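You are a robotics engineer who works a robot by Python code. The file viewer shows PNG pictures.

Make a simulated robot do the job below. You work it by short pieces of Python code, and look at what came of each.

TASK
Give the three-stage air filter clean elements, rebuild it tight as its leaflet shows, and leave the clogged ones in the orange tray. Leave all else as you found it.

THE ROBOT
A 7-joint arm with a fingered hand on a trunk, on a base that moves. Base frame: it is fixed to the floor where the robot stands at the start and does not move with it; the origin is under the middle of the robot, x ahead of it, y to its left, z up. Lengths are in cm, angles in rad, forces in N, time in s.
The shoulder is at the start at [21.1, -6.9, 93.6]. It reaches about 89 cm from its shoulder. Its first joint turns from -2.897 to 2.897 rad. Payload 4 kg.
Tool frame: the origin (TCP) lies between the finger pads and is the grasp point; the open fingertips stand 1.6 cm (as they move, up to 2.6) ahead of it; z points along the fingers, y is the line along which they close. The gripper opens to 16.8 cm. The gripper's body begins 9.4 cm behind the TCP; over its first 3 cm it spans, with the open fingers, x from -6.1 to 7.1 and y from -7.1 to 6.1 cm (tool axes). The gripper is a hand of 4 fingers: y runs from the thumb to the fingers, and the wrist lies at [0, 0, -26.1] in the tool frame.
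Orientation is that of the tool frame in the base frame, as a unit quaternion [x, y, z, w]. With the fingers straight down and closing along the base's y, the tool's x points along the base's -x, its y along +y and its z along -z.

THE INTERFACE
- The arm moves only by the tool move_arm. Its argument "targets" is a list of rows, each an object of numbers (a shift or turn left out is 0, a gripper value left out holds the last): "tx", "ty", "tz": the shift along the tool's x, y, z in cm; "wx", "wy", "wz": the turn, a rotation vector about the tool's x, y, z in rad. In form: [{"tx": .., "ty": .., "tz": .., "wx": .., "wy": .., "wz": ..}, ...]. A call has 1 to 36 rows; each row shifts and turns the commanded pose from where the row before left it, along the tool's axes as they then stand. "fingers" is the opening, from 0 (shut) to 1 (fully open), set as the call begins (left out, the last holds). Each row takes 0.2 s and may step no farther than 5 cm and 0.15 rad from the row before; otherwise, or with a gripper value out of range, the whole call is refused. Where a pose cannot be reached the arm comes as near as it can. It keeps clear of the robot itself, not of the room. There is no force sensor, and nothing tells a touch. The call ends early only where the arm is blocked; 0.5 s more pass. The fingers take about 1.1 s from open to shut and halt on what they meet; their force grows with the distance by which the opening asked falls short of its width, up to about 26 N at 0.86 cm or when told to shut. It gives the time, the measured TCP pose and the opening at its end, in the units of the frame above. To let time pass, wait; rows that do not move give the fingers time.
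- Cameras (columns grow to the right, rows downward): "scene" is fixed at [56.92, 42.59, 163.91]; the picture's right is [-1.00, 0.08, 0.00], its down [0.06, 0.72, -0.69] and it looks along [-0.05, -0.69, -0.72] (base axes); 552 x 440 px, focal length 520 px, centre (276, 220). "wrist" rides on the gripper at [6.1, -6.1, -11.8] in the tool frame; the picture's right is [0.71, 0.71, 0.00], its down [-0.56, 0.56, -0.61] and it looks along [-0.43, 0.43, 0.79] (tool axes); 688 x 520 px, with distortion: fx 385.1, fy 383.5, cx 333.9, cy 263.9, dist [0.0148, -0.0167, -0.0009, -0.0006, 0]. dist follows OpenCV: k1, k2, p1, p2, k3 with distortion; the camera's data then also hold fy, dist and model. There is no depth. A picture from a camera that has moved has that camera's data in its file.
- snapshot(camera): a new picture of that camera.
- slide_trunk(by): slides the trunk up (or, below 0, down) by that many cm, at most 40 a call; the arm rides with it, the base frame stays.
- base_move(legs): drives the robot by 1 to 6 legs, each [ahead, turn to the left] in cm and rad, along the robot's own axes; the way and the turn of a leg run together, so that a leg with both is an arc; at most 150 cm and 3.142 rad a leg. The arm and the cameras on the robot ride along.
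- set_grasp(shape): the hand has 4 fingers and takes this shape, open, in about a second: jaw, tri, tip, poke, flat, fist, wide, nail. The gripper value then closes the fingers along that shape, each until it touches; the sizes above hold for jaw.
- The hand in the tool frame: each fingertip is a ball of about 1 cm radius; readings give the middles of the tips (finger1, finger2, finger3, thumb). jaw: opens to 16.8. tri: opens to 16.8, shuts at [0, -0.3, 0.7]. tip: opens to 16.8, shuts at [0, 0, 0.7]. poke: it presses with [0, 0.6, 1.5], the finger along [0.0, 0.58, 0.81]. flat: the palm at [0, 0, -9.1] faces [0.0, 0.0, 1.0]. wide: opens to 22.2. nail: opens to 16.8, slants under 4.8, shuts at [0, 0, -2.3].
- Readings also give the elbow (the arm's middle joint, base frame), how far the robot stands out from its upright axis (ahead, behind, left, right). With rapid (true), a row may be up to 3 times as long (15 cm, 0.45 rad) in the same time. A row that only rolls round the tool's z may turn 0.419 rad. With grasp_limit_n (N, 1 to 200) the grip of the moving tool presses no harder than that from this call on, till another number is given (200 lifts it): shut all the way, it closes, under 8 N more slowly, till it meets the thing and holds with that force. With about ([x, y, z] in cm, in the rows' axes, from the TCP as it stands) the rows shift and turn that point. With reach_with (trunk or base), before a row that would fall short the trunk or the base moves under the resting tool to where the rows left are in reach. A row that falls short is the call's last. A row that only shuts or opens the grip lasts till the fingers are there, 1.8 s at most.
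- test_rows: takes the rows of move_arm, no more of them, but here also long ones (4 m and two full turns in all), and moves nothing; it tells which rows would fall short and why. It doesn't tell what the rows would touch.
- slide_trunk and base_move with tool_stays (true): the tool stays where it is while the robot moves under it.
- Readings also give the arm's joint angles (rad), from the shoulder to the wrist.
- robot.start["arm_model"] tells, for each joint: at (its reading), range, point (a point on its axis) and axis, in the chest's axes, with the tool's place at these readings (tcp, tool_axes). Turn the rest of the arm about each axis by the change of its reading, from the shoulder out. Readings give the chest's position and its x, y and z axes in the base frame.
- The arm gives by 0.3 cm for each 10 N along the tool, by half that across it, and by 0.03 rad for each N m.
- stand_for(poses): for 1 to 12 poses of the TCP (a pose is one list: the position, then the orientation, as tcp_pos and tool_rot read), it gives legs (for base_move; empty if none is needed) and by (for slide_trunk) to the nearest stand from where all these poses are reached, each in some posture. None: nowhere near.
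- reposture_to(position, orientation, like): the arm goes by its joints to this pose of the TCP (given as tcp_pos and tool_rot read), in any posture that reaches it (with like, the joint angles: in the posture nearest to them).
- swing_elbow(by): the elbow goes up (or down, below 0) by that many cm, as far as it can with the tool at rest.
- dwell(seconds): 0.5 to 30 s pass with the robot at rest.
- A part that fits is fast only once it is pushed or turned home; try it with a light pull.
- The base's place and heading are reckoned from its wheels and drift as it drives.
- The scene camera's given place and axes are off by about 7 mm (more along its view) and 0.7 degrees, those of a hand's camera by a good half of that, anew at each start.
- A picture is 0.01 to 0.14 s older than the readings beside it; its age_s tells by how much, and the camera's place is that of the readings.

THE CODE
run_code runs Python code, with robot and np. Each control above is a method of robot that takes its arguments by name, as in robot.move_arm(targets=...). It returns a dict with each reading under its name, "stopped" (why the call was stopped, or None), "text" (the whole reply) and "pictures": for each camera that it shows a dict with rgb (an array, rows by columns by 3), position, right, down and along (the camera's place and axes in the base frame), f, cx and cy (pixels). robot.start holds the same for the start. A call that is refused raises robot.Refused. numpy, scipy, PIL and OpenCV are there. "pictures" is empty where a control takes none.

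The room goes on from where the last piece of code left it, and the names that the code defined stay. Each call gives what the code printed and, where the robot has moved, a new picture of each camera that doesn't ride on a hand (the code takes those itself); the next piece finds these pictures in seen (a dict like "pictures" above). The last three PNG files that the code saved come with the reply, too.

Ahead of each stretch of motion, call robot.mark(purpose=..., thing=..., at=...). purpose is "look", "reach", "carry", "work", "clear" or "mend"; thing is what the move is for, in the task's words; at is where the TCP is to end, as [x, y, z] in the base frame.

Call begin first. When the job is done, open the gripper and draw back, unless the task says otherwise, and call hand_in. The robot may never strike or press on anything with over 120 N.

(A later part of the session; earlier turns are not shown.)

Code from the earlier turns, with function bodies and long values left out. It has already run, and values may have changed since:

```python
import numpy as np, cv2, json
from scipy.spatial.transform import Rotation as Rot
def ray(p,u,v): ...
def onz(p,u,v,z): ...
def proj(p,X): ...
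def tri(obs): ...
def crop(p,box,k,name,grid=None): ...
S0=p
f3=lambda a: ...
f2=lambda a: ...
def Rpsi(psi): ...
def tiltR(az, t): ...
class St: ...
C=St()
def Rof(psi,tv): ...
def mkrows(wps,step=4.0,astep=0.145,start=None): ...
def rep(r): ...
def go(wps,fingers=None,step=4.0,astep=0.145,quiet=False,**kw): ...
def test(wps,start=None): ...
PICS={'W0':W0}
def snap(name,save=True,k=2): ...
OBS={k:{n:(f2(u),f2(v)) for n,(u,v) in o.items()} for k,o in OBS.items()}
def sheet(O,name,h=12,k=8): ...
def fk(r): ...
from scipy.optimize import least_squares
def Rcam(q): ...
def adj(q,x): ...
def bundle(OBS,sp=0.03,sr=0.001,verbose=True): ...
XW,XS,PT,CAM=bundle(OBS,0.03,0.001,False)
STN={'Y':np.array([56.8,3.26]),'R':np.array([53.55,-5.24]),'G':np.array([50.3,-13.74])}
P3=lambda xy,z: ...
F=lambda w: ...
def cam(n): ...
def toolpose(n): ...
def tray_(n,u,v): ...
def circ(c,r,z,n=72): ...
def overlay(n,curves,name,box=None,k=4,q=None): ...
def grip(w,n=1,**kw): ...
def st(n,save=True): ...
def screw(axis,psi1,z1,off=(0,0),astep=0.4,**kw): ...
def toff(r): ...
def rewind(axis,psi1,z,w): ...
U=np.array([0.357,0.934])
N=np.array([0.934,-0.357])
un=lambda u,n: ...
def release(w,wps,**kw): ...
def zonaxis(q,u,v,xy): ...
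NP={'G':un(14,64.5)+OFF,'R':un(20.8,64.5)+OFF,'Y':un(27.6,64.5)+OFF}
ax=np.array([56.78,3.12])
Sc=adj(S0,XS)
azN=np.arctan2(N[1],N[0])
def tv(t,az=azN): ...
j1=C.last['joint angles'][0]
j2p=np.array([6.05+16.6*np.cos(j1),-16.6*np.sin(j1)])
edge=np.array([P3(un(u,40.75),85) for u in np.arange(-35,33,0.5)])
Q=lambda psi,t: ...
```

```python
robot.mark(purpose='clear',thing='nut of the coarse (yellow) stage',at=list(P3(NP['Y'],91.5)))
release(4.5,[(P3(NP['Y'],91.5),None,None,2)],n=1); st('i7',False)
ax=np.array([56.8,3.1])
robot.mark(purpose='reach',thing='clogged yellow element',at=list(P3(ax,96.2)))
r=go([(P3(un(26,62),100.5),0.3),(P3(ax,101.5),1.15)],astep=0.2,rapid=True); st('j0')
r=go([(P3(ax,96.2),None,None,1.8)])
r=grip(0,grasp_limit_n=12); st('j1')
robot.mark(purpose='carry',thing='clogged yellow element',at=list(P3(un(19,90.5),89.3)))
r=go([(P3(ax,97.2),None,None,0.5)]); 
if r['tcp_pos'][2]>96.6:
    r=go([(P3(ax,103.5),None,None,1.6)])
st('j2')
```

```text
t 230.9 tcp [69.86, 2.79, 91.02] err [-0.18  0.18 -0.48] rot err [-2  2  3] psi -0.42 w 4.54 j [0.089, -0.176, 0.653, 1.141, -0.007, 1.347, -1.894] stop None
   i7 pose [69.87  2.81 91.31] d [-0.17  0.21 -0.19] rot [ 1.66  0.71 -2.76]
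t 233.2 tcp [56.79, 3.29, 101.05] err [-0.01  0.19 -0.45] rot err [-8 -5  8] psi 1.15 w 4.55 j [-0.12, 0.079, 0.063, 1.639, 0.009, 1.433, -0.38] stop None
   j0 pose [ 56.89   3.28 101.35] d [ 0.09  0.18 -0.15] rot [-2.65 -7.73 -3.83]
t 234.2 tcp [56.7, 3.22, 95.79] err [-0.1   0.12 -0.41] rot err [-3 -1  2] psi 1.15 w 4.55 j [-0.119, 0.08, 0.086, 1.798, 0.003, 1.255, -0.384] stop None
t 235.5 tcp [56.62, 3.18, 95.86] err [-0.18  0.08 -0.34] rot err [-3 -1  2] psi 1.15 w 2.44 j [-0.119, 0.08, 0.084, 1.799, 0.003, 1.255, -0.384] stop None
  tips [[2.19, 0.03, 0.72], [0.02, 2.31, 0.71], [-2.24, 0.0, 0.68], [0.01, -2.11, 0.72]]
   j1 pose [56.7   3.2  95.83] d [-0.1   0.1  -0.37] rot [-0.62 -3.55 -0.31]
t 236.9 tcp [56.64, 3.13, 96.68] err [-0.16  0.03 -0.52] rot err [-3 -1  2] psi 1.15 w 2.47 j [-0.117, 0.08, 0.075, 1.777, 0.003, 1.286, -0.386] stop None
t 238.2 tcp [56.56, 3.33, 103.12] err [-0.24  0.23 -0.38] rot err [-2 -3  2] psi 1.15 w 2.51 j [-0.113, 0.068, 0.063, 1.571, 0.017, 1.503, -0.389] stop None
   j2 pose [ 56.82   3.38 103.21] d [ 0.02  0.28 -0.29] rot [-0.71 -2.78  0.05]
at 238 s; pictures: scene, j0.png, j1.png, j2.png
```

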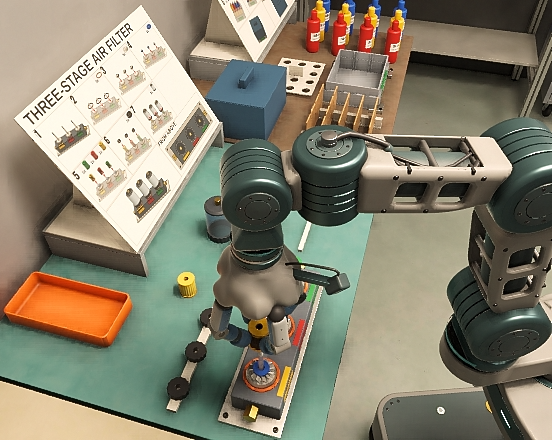

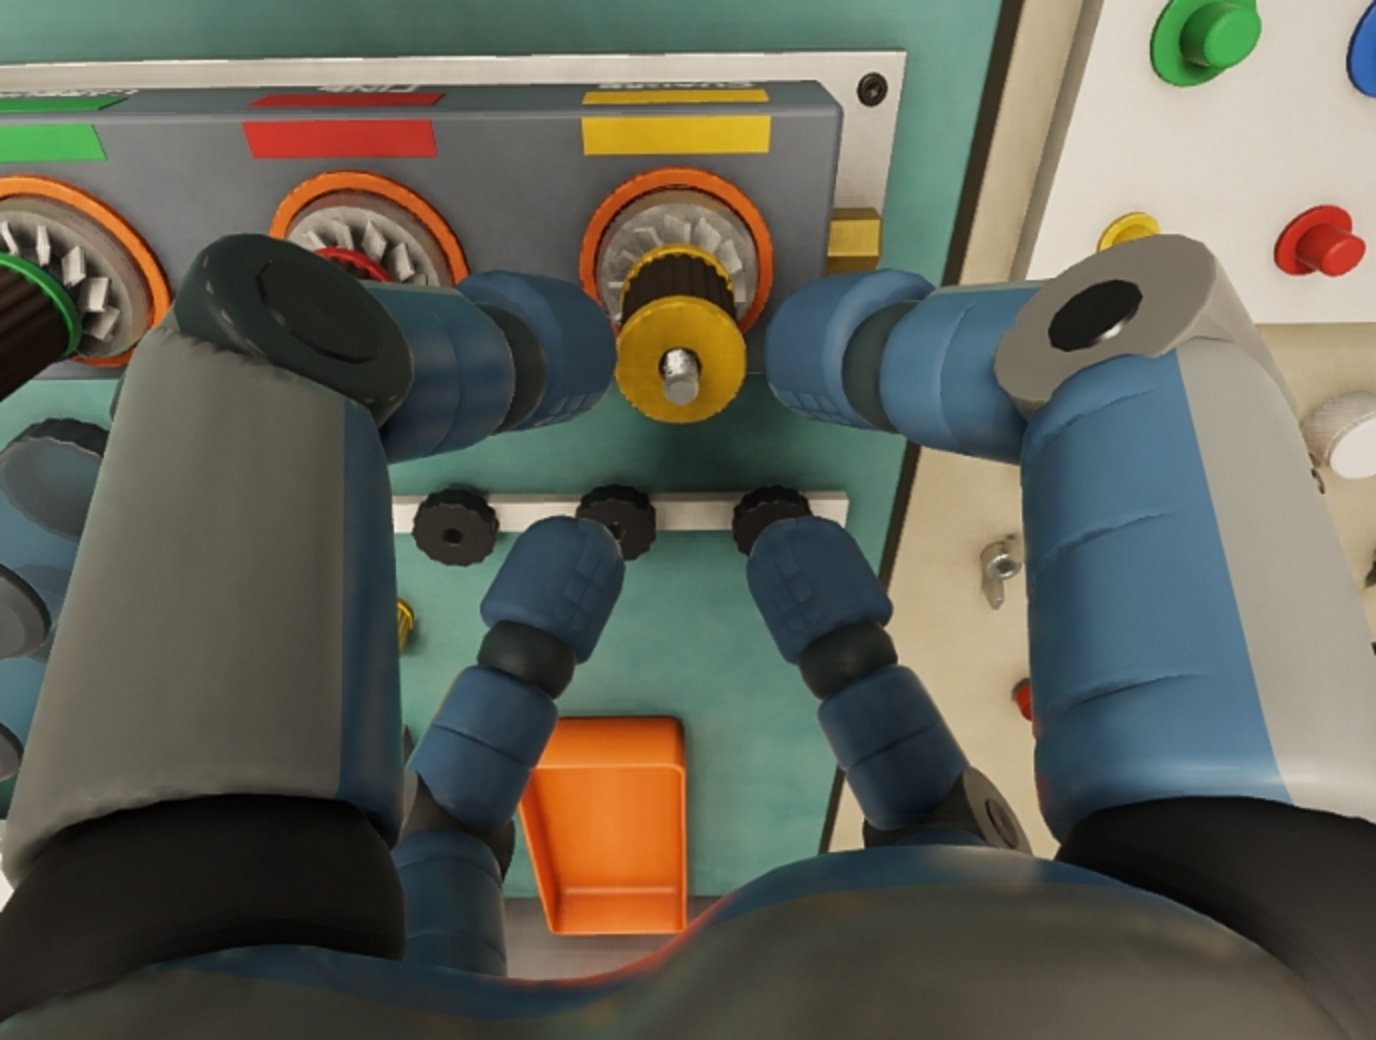

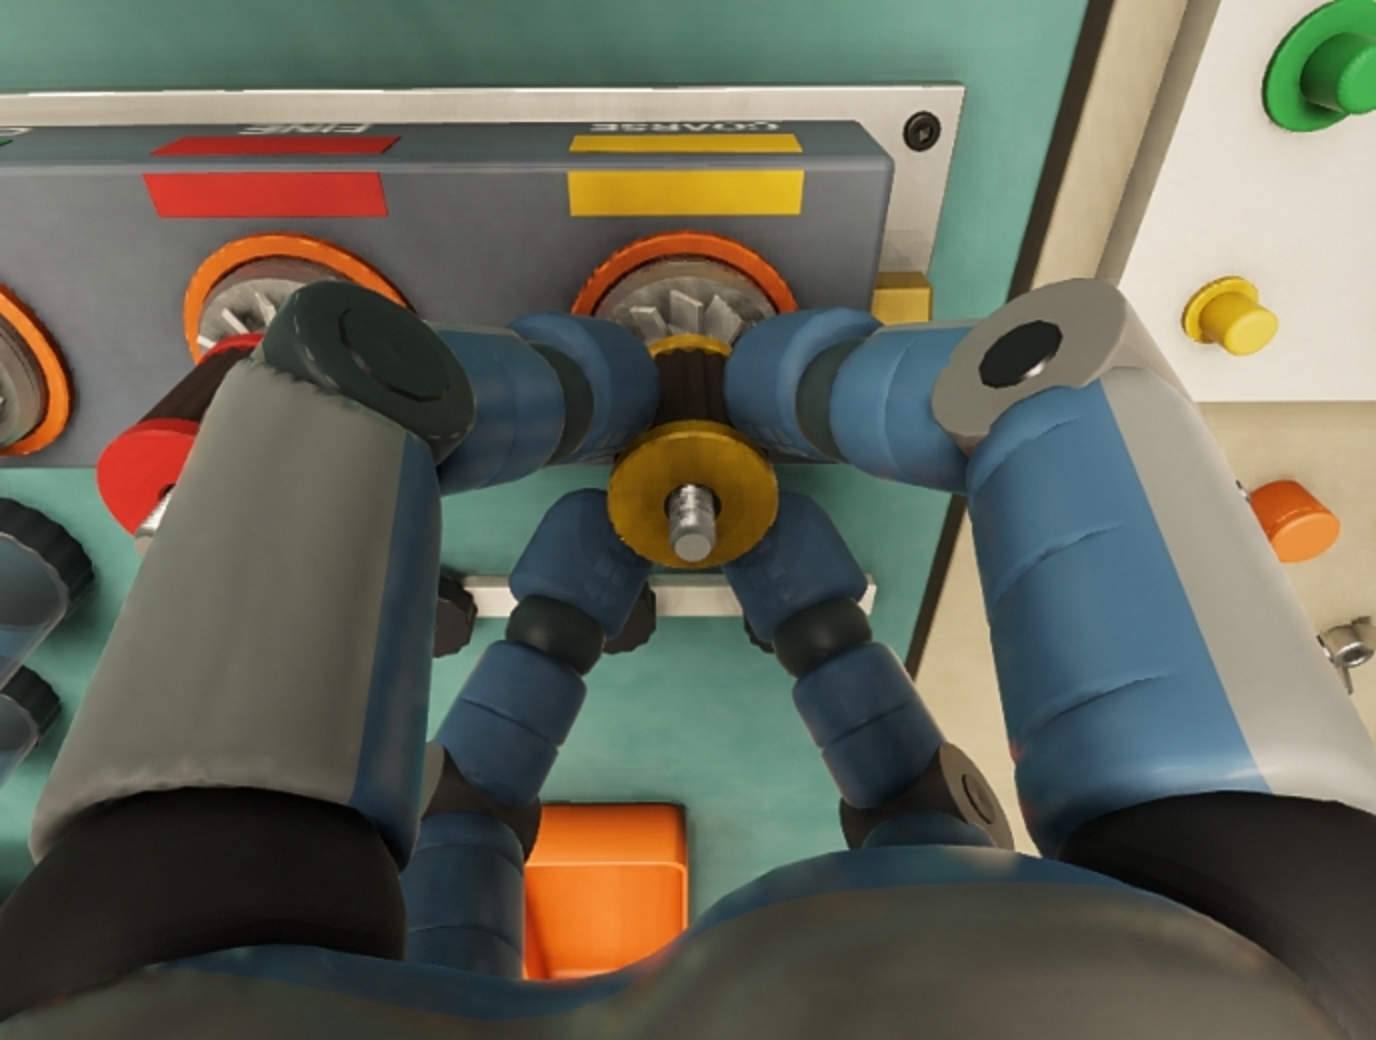

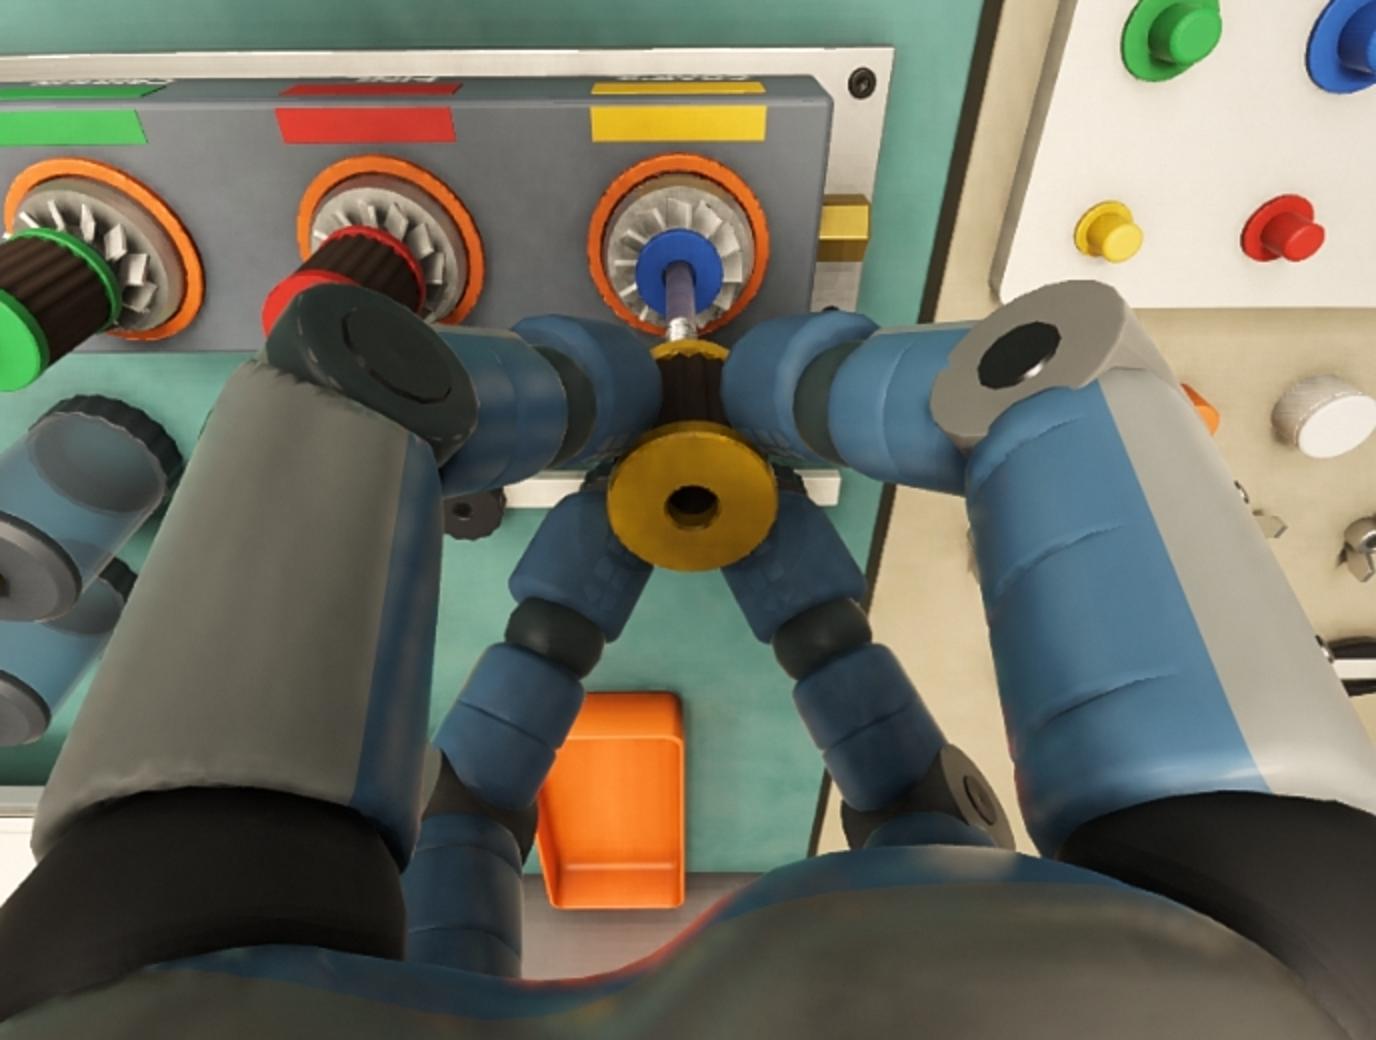

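```python
before=C.last
r=robot.base_move(legs=[[12.0,0.0]]); print(r['text'])
d=np.array(r['tcp_pos'])-np.array(before['tcp_pos']); print(d, np.array(r['chest position'])-np.array(before['chest position']))
C.last=r; C.p=C.p+np.array(r['chest position'])-np.array(before['chest position']); rep(r); st('j3')
for t in (0.15,0.2,0.25,0.3):
    print(t,test([(P3(un(19,80),96),1.15,tv(t*0.8)),(P3(un(19,89.0),93),1.15,tv(t)),(P3(un(19,91.5-3.6*np.sin(t)),89.3),1.15,tv(t))])[:200])
```

```text
clock: 239.6
tcp_pos: [68.46, 3.35, 102.97]
tool_rot: [0.544, 0.839, -0.001, 0.0]
grip_width: 2.5
shape: jaw
fingertips: [[2.19, 0.03, 0.72], [-0.03, 2.32, 0.55], [-2.17, 0.04, 0.64], [0.01, -2.11, 0.72]]
joint angles: [-0.113, 0.07, 0.072, 1.56, 0.009, 1.511, -0.384]
elbow: [39.84, 2.18, 127.15]
trunk travel left (down, up): [-49.8, 9.2]
robot x, y, heading: [12.17, 0.47, 0.001]
stands out: [63.8, 25.5, 26.7, 26.7]
chest position: [11.8, 0.01, 101.39]
chest axes: [[1.0, 0.0017, -0.0004], [-0.0017, 1.0, -0.0001], [0.0004, 0.0001, 1.0]]
[11.9   0.02 -0.15] [11.8   0.01 -0.02]
t 239.6 tcp [68.46, 3.35, 102.97] err [-0.14  0.24 -0.51] rot err [ 2 -1  0] psi 1.15 w 2.5 j [-0.113, 0.07, 0.072, 1.56, 0.009, 1.511, -0.384] stop None
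   j3 pose [ 68.62   3.31 103.06] d [ 0.02  0.2  -0.42] rot [-0.73  2.67  0.38]
0.15 would fall short: row 2, 3 (row 2: the arm can't take that pose from this posture; short by 1.3 cm and 0.0 rad; the last pose is in reach with the trunk moved by 5.0 cm; with reach_with the robot look
0.2 every row is in reach
fingertips at the last pose, as now bent (base frame): [[90.7, -12.4, 87.9], [93.6, -13.5, 88.6], [92.4, -16.4, 88.6], [89.7, -15.3, 87.9]]
0.25 every row is in reach
fingertips at the last pose, as now bent (base frame): [[90.6, -12.4, 87.8], [93.5, -13.4, 88.7], [92.3, -16.4, 88.7], [89.6, -15.3, 87.8]]
0.3 every row is in reach
fingertips at the last pose, as now bent (base frame): [[90.5, -12.4, 87.8], [93.3, -13.4, 88.8], [92.1, -16.3, 88.8], [89.5, -15.2, 87.8]]
at 240 s; pictures: scene, j3.png
```

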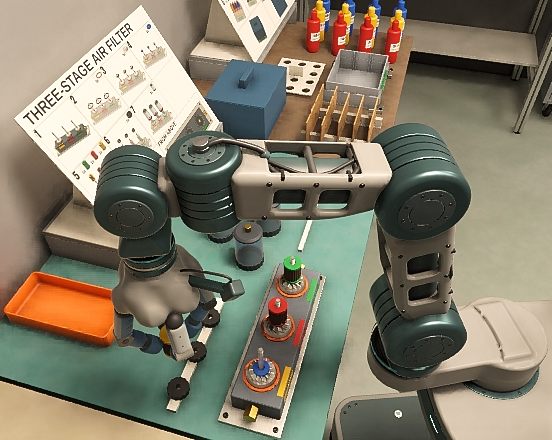

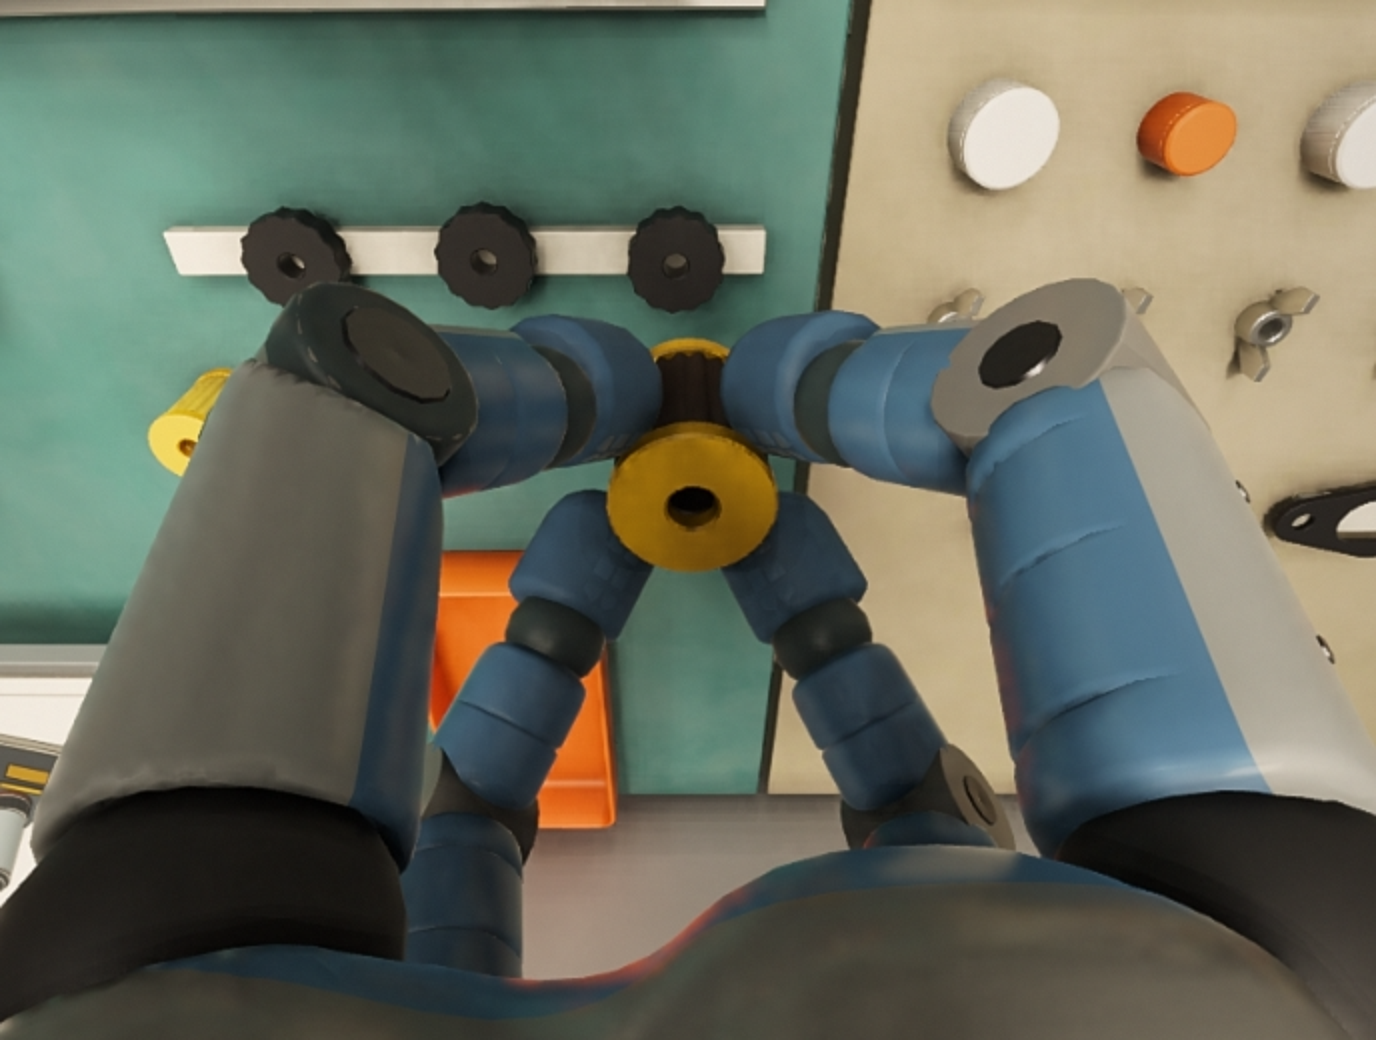

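```python
for k,uv in dict(G=(291,264),R=(483,261),Y=(675,264)).items(): print(k,onz(cam('j3'),f2(uv[0]),f2(uv[1]),87.25))
print('before: G',onz(cam('g3'),f2(688),f2(388),87.25),'R',onz(cam('i6'),f2(708),f2(55),87.25))
OFF=np.array([0.08,-0.2]); t=0.22
tp=un(19,91.5-3.65*np.sin(t))+OFF
r=go([(P3(un(20,78)+OFF,97.5),1.15,tv(0.15)),(P3(un(19,89)+OFF,93.3),1.15,tv(t)),(P3(tp,90.4),None,None,1.5),(P3(tp,89.45),None,None,0.5)]); st('j4')
```

```text
G [ 64.9  -10.07  87.25]
R [67.23 -3.62 87.25]
Y [69.77  2.74 87.25]
before: G [ 65.15 -10.19  87.25] R [67.41 -3.6  87.25]
t 242.6 tcp [91.48, -14.57, 89.13] err [-0.1   0.27 -0.32] rot err [-5 -3  2] psi 1.15 w 2.49 j [0.138, 0.037, 1.012, 0.602, 0.157, 1.304, -0.75] stop None
   j4 pose [ 91.53 -14.57  89.16] d [-0.05  0.27 -0.29] rot [-2.04 -2.59 -1.36]
at 243 s; pictures: scene, j4.png
```

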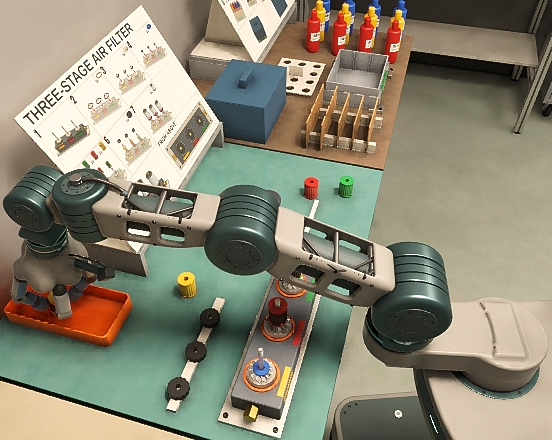

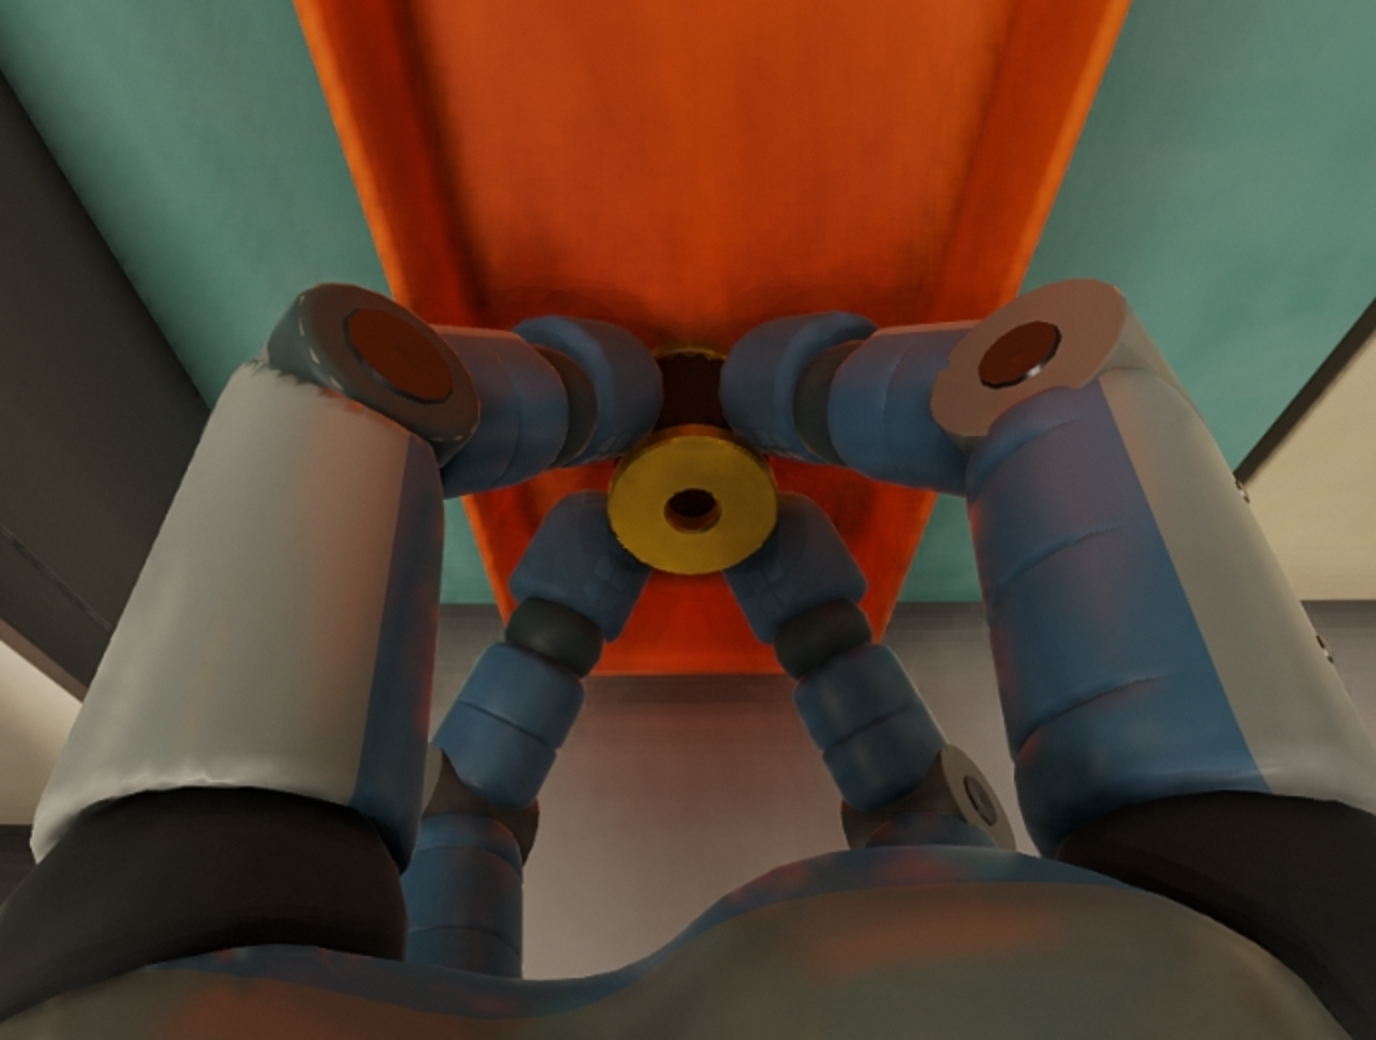

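```python
eY,e=tri([(cam('c2'),f2(551),f2(31)),(cam('f4'),f2(962),f2(689)),(cam('g1'),f2(963),f2(673)),(cam('g3'),f2(947),f2(611)),(cam('a2'),*OBS['eY']['a2'])]); print(eY,e)
DR=np.array([-0.2,0.05])
eYc=eY[:2]+DR+OFF
robot.mark(purpose='clear',thing='clogged yellow element',at=list(P3(un(19,89.3)+OFF,94)))
release(4.5,[(P3(un(19,90.3)+OFF,92),None,None,1.5),(P3(un(19,88.5)+OFF,94.5),None,None,3)],n=2); st('j5')
robot.mark(purpose='reach',thing='clean yellow element',at=list(P3(eYc,89.0)))
r=go([(P3(un(15,76),96),1.15,tv(0.05)),(P3(eYc,93.5),1.15,tv(0))]); st('j6')
```

```text
[ 69.34 -17.18  89.3 ] [0.03, 0.09, 0.0, 0.09, 0.05]
t 245.0 tcp [89.22, -13.7, 94.11] err [-0.3   0.35 -0.39] rot err [0 1 1] psi 1.15 w 4.47 j [0.138, 0.017, 0.859, 0.698, 0.232, 1.367, -0.806] stop None
   j5 pose [ 89.48 -13.7   94.31] d [-0.05  0.35 -0.19] rot [-1.69 -0.49 -1.52]
t 247.2 tcp [68.96, -17.03, 93.13] err [-0.26  0.3  -0.37] rot err [ 4  0 -2] psi 1.15 w 4.47 j [0.26, 0.087, 0.225, 1.707, 0.01, 1.21, -0.777] stop None
   j6 pose [ 69.02 -16.93  93.27] d [-0.19  0.4  -0.23] rot [-2.94  1.46  1.88]
at 247 s; pictures: scene, j5.png, j6.png
```

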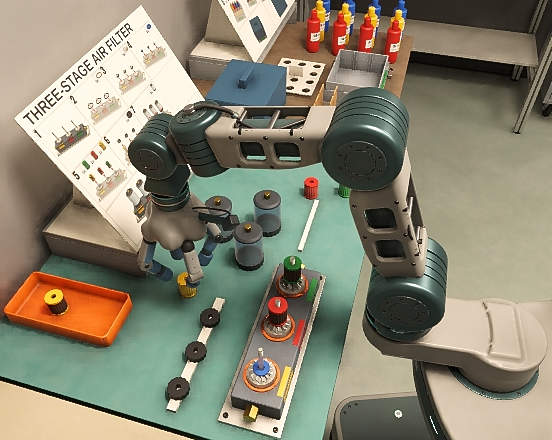

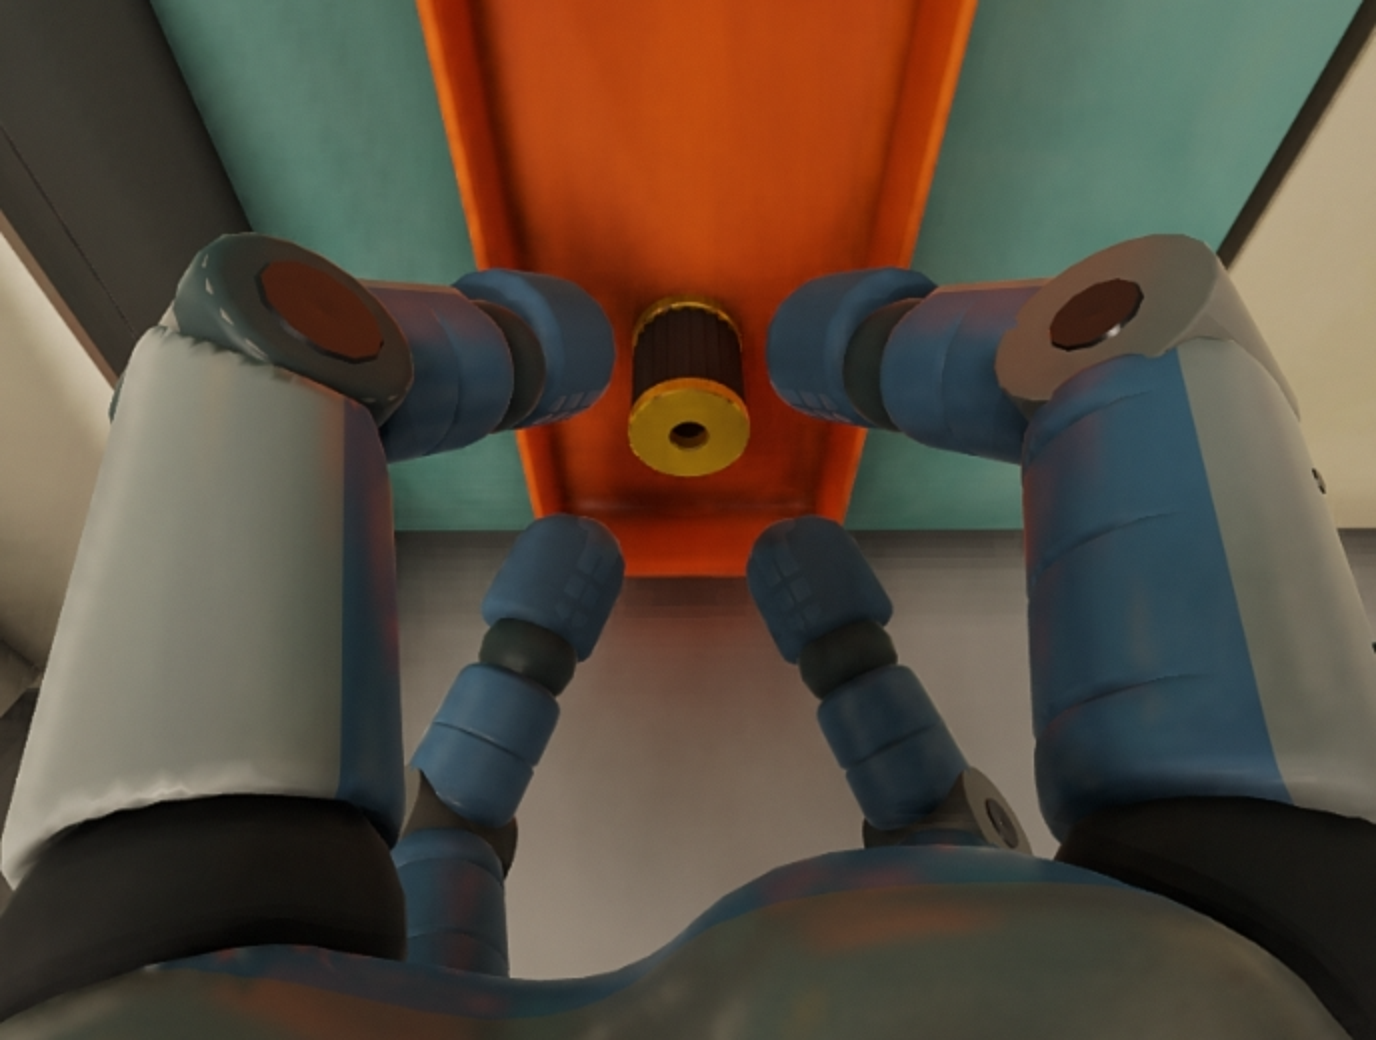

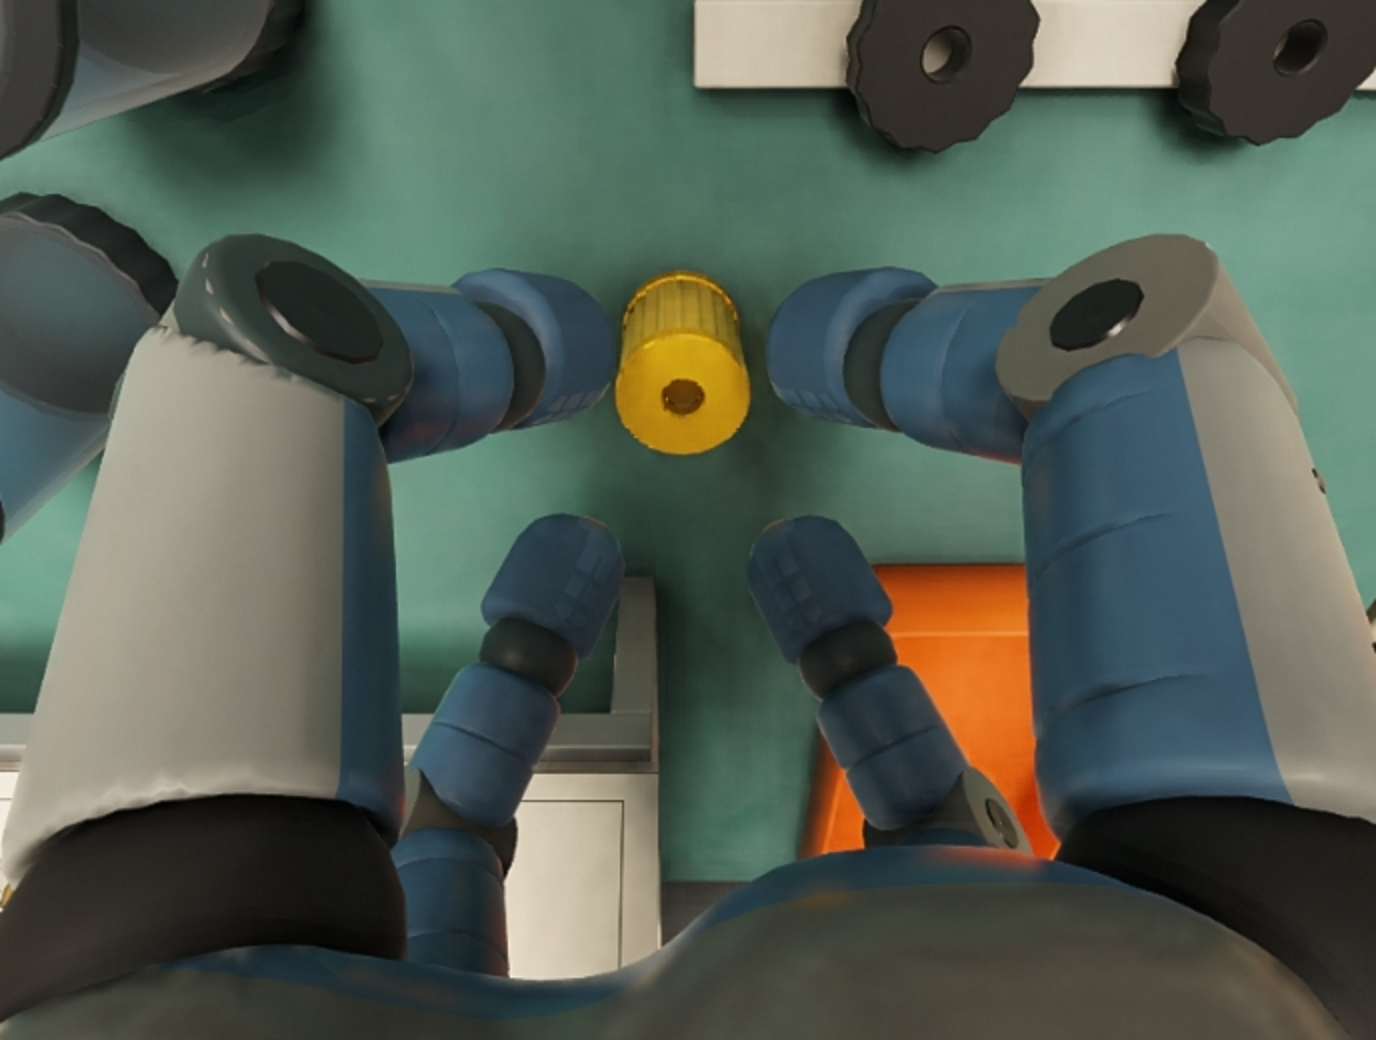

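```python
k=onz(cam('j6'),f2(683),f2(397),89.2); P,R=toolpose('j6'); print(k,k-P)
g=C.p[:2]+(k-P)[:2]
r=go([(P3(g,89.1),None,None,1.5)])
r=grip(0,grasp_limit_n=12); st('j7')

from scipy.ndimage import map_coordinates, gaussian_filter1d
def hsv_of(c):
    return cv2.cvtColor(np.clip(c,0,255).astype(np.float32)[None]/255,cv2.COLOR_RGB2HSV)[0]
HUE=dict(O=(18,12),Y=(47,10),R=(358,12),G=(130,18),B=(218,15))
def edges(q,X,Xout,col,rad=5,smin=0.4,gmin=0.02):
    a=proj(q,X); b=proj(q,Xout); return a,b
def find_edges(img,a,nrm,col,rad=5,smin=0.42,gap=1.8):
    t=np.arange(-rad-3,rad+3.01,0.25); pts=a[:,None,:]+t[None,:,None]*nrm[:,None,:]
    prof=np.stack([map_coordinates(img[...,c].astype(float),[pts[...,1],pts[...,0]],order=1,mode='nearest') for c in range(3)],-1)
    out=np.full(len(a),np.nan); H,W=img.shape[:2]
    for i in range(len(a)):
        if not(4<a[i,0]<W-5 and 4<a[i,1]<H-5): continue
        h=hsv_of(prof[i]); dh=np.abs((h[:,0]-HUE[col][0]+180)%360-180)
        m=(dh<HUE[col][1])&(h[:,1]>smin)&(h[:,2]>0.12)
        idx=[j for j in range(10,len(t)-12) if m[j-3:j+1].all() and not m[j+1:j+8].any()]
        if not idx: continue
        j=min(idx,key=lambda j:abs(t[j])); g=int(gap*4)
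        ci=prof[i,j-g]; co=prof[i,j+g]; ho=hsv_of(co[None])[0]
        if abs(ho[0]-205)<14 and ho[1]>0.3: continue
        d=ci-co
        if np.linalg.norm(d)<20: continue
        s_=(prof[i,j-g:j+g+1]-co)@d/(d@d); out[i]=t[j-g]+0.25*(np.clip(s_,0,1).sum()-0.5)
    return out
# filter model: m=[x,y,yaw,spacing,ring r,ring z,stripe half,stripe n0,stripe n1,stripe z]
def model(m):
    u=np.array([np.cos(m[2]),np.sin(m[2]),0]); n=np.array([u[1],-u[0],0]); cur=[]
    for i,c in ((-1,'G'),(0,'R'),(1,'Y')):
        o=np.array([m[0],m[1],0])+u*i*m[3]; a=np.linspace(0,2*np.pi,60,endpoint=False)
        d=np.stack([np.cos(a),np.sin(a),0*a],1); cur.append(('O',o+d*m[4]+[0,0,m[5]],d,True))
        z=np.array([0,0,m[9]]); s_=np.linspace(-.85,.85,12)[:,None]; w=np.linspace(.25,.75,4)[:,None]
        cur.append((c,o+z+u*s_*m[6]+n*m[7],np.tile(n,(12,1)),False))
        cur.append((c,o+z+u*s_*m[6]+n*m[8],np.tile(-n,(12,1)),False))
        for sg in (-1,1): cur.append((c,o+z+u*sg*m[6]+n*(m[7]+(m[8]-m[7])*w),np.tile(u*sg,(4,1)),False))
    return cur
def normals(q,X,D):
    T=np.cross(D,[0,0,1.]); a=proj(q,X); tg=proj(q,X+0.02*T)-a; o=proj(q,X+0.02*D)-a
    nr=np.stack([tg[:,1],-tg[:,0]],1); nr/=np.linalg.norm(nr,axis=1)[:,None]; nr*=np.sign((nr*o).sum(1))[:,None]
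    return a,nr
def measure(q,m,rad):
    res=[]
    for col,X,D,ring in model(m):
        a,nr=normals(q,X,D); e=find_edges(q['rgb'],a,nr,col,rad)
        if ring:
            v=q['position']-X; e[(v[:,:2]*D[:,:2]).sum(1)<0]=np.nan
        ok=~np.isnan(e); res.append((ok,a[ok]+e[ok,None]*nr[ok],nr[ok]))
    return res
def eres(q,m,ms):
    return np.concatenate([((proj(q,X[ok])-pt)*nr).sum(1) for (c,X,D,_),(ok,pt,nr) in zip(model(m),ms) if ok.any()] or [np.zeros(0)])
c1=onz(cam('j0'),f2(585),f2(155),90.1);c2=onz(cam('j0'),f2(770),f2(115),90.1)
print((c1[:2]-STN['Y'])@U,(c1[:2]-STN['Y'])@N,(c2[:2]-STN['Y'])@U,(c2[:2]-STN['Y'])@N)
```

```text
[ 69.28 -17.04  89.2 ] [ 0.26 -0.12 -4.07]
t 248.3 tcp [69.29, -17.22, 88.67] err [-0.18  0.23 -0.43] rot err [ 4  0 -2] psi 1.15 w 4.47 j [0.258, 0.089, 0.286, 1.782, 0.007, 1.075, -0.775] stop None
t 249.6 tcp [69.34, -17.21, 88.65] err [-0.13  0.24 -0.45] rot err [ 4  0 -2] psi 1.15 w 2.42 j [0.258, 0.089, 0.288, 1.78, 0.007, 1.073, -0.775] stop None
  tips [[2.27, -0.05, 0.63], [-0.02, 2.21, 0.77], [-2.09, 0.03, 0.64], [-0.01, -2.22, 0.64]]
   j7 pose [ 69.48 -17.21  88.9 ] d [ 0.01  0.24 -0.2 ] rot [-4.04  1.33  3.55]
-2.545259784120211 -3.1203715675199533 2.4419416224957895 -4.077877091405061
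at 250 s; pictures: scene, j7.png
```

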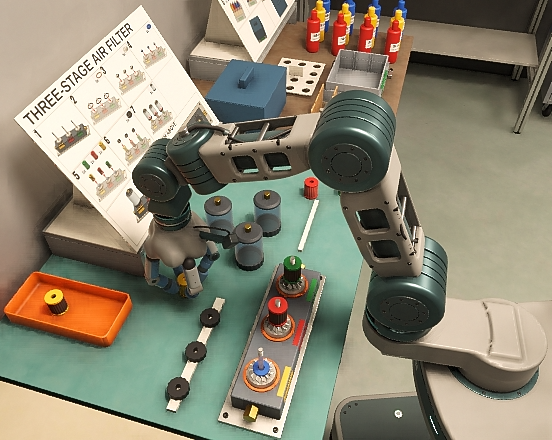

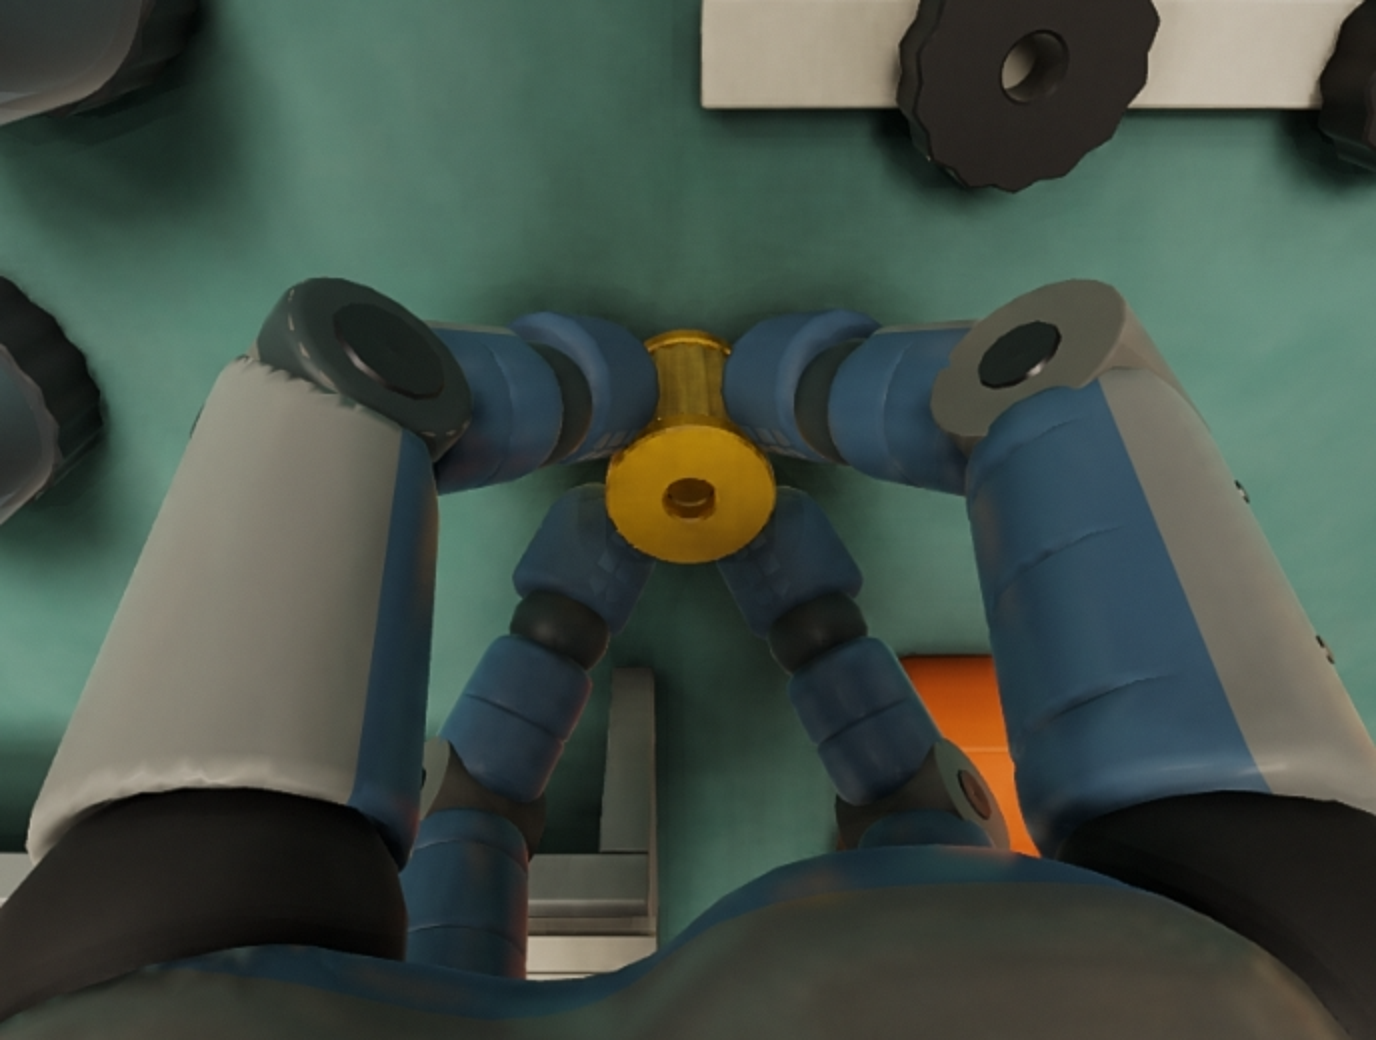

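```python
ax=np.array([56.8,3.1])+DR+np.array([0.03,-0.05])
robot.mark(purpose='carry',thing='clean yellow element',at=list(P3(ax,96.4)))
r=go([(P3(g,93),None,None,2),(P3(un(15,64),101),None),(P3(un(21,57),103.5),None),(P3(ax,102.7),None,None,2.5)]); st('k1')
names=['a1','a2','b4','b7','c1','d7','e6','f1','f2','f4','f5','f8','h1','h3','h5','i1','i3','i5','j0','j1','j2']
m=np.array([53.56,-5.21,np.arctan2(U[1],U[0]),9.1,2.85,90.15,2.5,-3.1,-4.1,90.1])
studs={'c1':{'Y':(682,268)},'d7':{'R':(674,267)},'e6':{'R':(473,465),'G':(683,296)},'f1':{'G':(684,401)},'f2':{'G':(695,502)},'f4':{'G':(685,493),'R':(1219,284)},'f5':{'G':(685,490)},'f8':{'G':(681,486)},'h1':{'R':(691,494)},'h3':{'R':(689,491),'G':(1212,378)},'h5':{'G':(1185,246)},'i1':{'Y':(684,486)},'i3':{'Y':(686,486)},'i5':{'R':(1200,313)},'j0':{'Y':(681,389)},'j1':{'Y':(692,546)}}
IDX=dict(G=-1,R=0,Y=1)
def stud(m,k,z=0): return np.array([m[0]+np.cos(m[2])*IDX[k]*m[3],m[1]+np.sin(m[2])*IDX[k]*m[3],z])
x=np.concatenate([m,[97.75],XW,np.zeros(6*len(names))])
def cams_(x): return [adj(PICS[n],x[11:17]+x[17+6*i:23+6*i]) for i,n in enumerate(names)]
for rad in (6,3,2):
    ms=[measure(q,x[:10],rad) for q in cams_(x)]
    def res(x):
        r=[]
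        for n,q,mm in zip(names,cams_(x),ms):
            r.append(eres(q,x[:10],mm)/0.6)
            for k,uv in studs.get(n,{}).items(): r.append((proj(q,stud(x,k,x[10]))[0]-f2(np.array(uv)))/0.3)
        r.append(x[11:14]/0.3); r.append(x[14:17]/0.007); r.append([(x[10]-97.75)/0.02])
        r.append((x[17:].reshape(-1,6)/np.array([.08]*3+[.002]*3)).ravel())
        return np.concatenate(r)
    o=least_squares(res,x,loss='soft_l1',x_scale='jac',max_nfev=12); x=o.x
    print(rad,o.cost,len(o.fun),np.round(x[:11],3).tolist(),x[11:14],x[14:17]*1000)
for i,(n,q,mm) in enumerate(zip(names,cams_(x),ms)):
    e=eres(q,x[:10],mm); print(n,len(e),round(float(e.std()),2),x[17+6*i:20+6*i],x[20+6*i:23+6*i]*1000,[ (proj(q,stud(x,k,x[10]))[0]-f2(np.array(uv))).round(1) for k,uv in studs.get(n,{}).items()])
```

```text
t 252.6 tcp [56.7, 3.5, 102.3] err [ 0.07  0.4  -0.4 ] rot err [ 5 -3 -2] psi 1.15 w 2.47 j [-0.105, 0.003, -0.382, 2.028, 0.052, 1.497, -0.372] stop None
   k1 pose [ 56.66   3.51 102.34] d [ 0.03  0.41 -0.36] rot [-4.04  1.6   1.73]
6 569.7176086259415 2120 [53.555, -5.198, 1.208, 9.05, 2.857, 90.12, 2.515, -3.16, -4.075, 90.086, 97.727] [-0.34  0.21  0.28] [-6.5   0.32  1.75]
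3 342.07133076765535 2110 [53.542, -5.142, 1.21, 9.008, 2.847, 90.152, 2.507, -3.144, -4.053, 90.115, 97.75] [-0.36  0.3   0.37] [-2.84  1.35  0.35]
2 323.83515038814573 2104 [53.542, -5.14, 1.21, 9.006, 2.847, 90.154, 2.507, -3.143, -4.051, 90.118, 97.75] [-0.36  0.3   0.37] [-2.73  1.34  0.31]
a1 159 0.52 [0.01 0.08 0.02] [-2.31  0.04  0.09] []
a2 157 0.38 [-0.02  0.02 -0.02] [-1.23  0.16 -1.54] []
b4 121 0.22 [-0.   -0.01 -0.01] [ 0.52 -0.25 -0.94] []
b7 108 0.18 [ 0.05 -0.03 -0.01] [ 0.41 -0.86  2.59] []
c1 46 0.19 [0.03 0.   0.05] [0.61 0.41 0.81] [array([0. , 0.2])]
d7 73 0.27 [ 0.03  0.06 -0.01] [ 0.25 -0.93 -0.28] [array([0.3, 0.3])]
e6 82 0.77 [-0.03  0.    0.02] [ 1.71  1.17 -0.87] [array([-0.4,  0.5]), array([0.1, 0. ])]
f1 55 0.34 [ 0.03 -0.   -0.05] [-1.83 -0.48 -0.25] [array([-0. , -0.1])]
f2 56 0.47 [-0.02 -0.08 -0.06] [-0.97  2.47 -0.93] [array([-0.1, -0.1])]
f4 101 0.21 [-0.04 -0.05  0.03] [-2.1   0.64 -0.3 ] [array([-0.1, -0. ]), array([-0.1, -0.3])]
f5 39 0.3 [ 0.03 -0.01 -0.07] [ 0.4   2.48 -0.27] [array([-0.1,  0.1])]
f8 59 0.38 [-0.07  0.06 -0.05] [ 1.5  -0.79  0.47] [array([-0.1,  0.3])]
h1 88 0.43 [0.05 0.06 0.04] [-1.38 -0.36 -1.45] [array([0.2, 0. ])]
h3 62 0.57 [-0.07  0.02  0.1 ] [ 6.23 -3.4   5.79] [array([ 0.4, -0. ]), array([-1. ,  0.7])]
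h5 78 0.62 [ 0.02  0.05 -0.01] [-0.48 -0.14 -1.4 ] [array([-0., -0.])]
i1 82 0.56 [-0.08 -0.02  0.04] [-0.78  1.03 -1.86] [array([-0.2, -0.1])]
i3 77 0.52 [ 0.13 -0.06 -0.06] [-0.53 -0.33  1.03] [array([ 0.2, -0. ])]
i5 66 0.27 [-0.06 -0.05  0.06] [-0.45  2.46  0.52] [array([-0.5, -0.2])]
j0 144 0.32 [-0.   -0.04  0.06] [4.84 0.23 2.88] [array([-0. ,  1.2])]
j1 118 0.22 [ 0.05  0.1  -0.09] [ 0.86 -0.91  0.08] [array([0.1, 0.3])]
j2 162 0.22 [-0.06 -0.06  0.03] [ 0.13 -2.15  0.62] []
at 253 s; pictures: scene, k1.png
```

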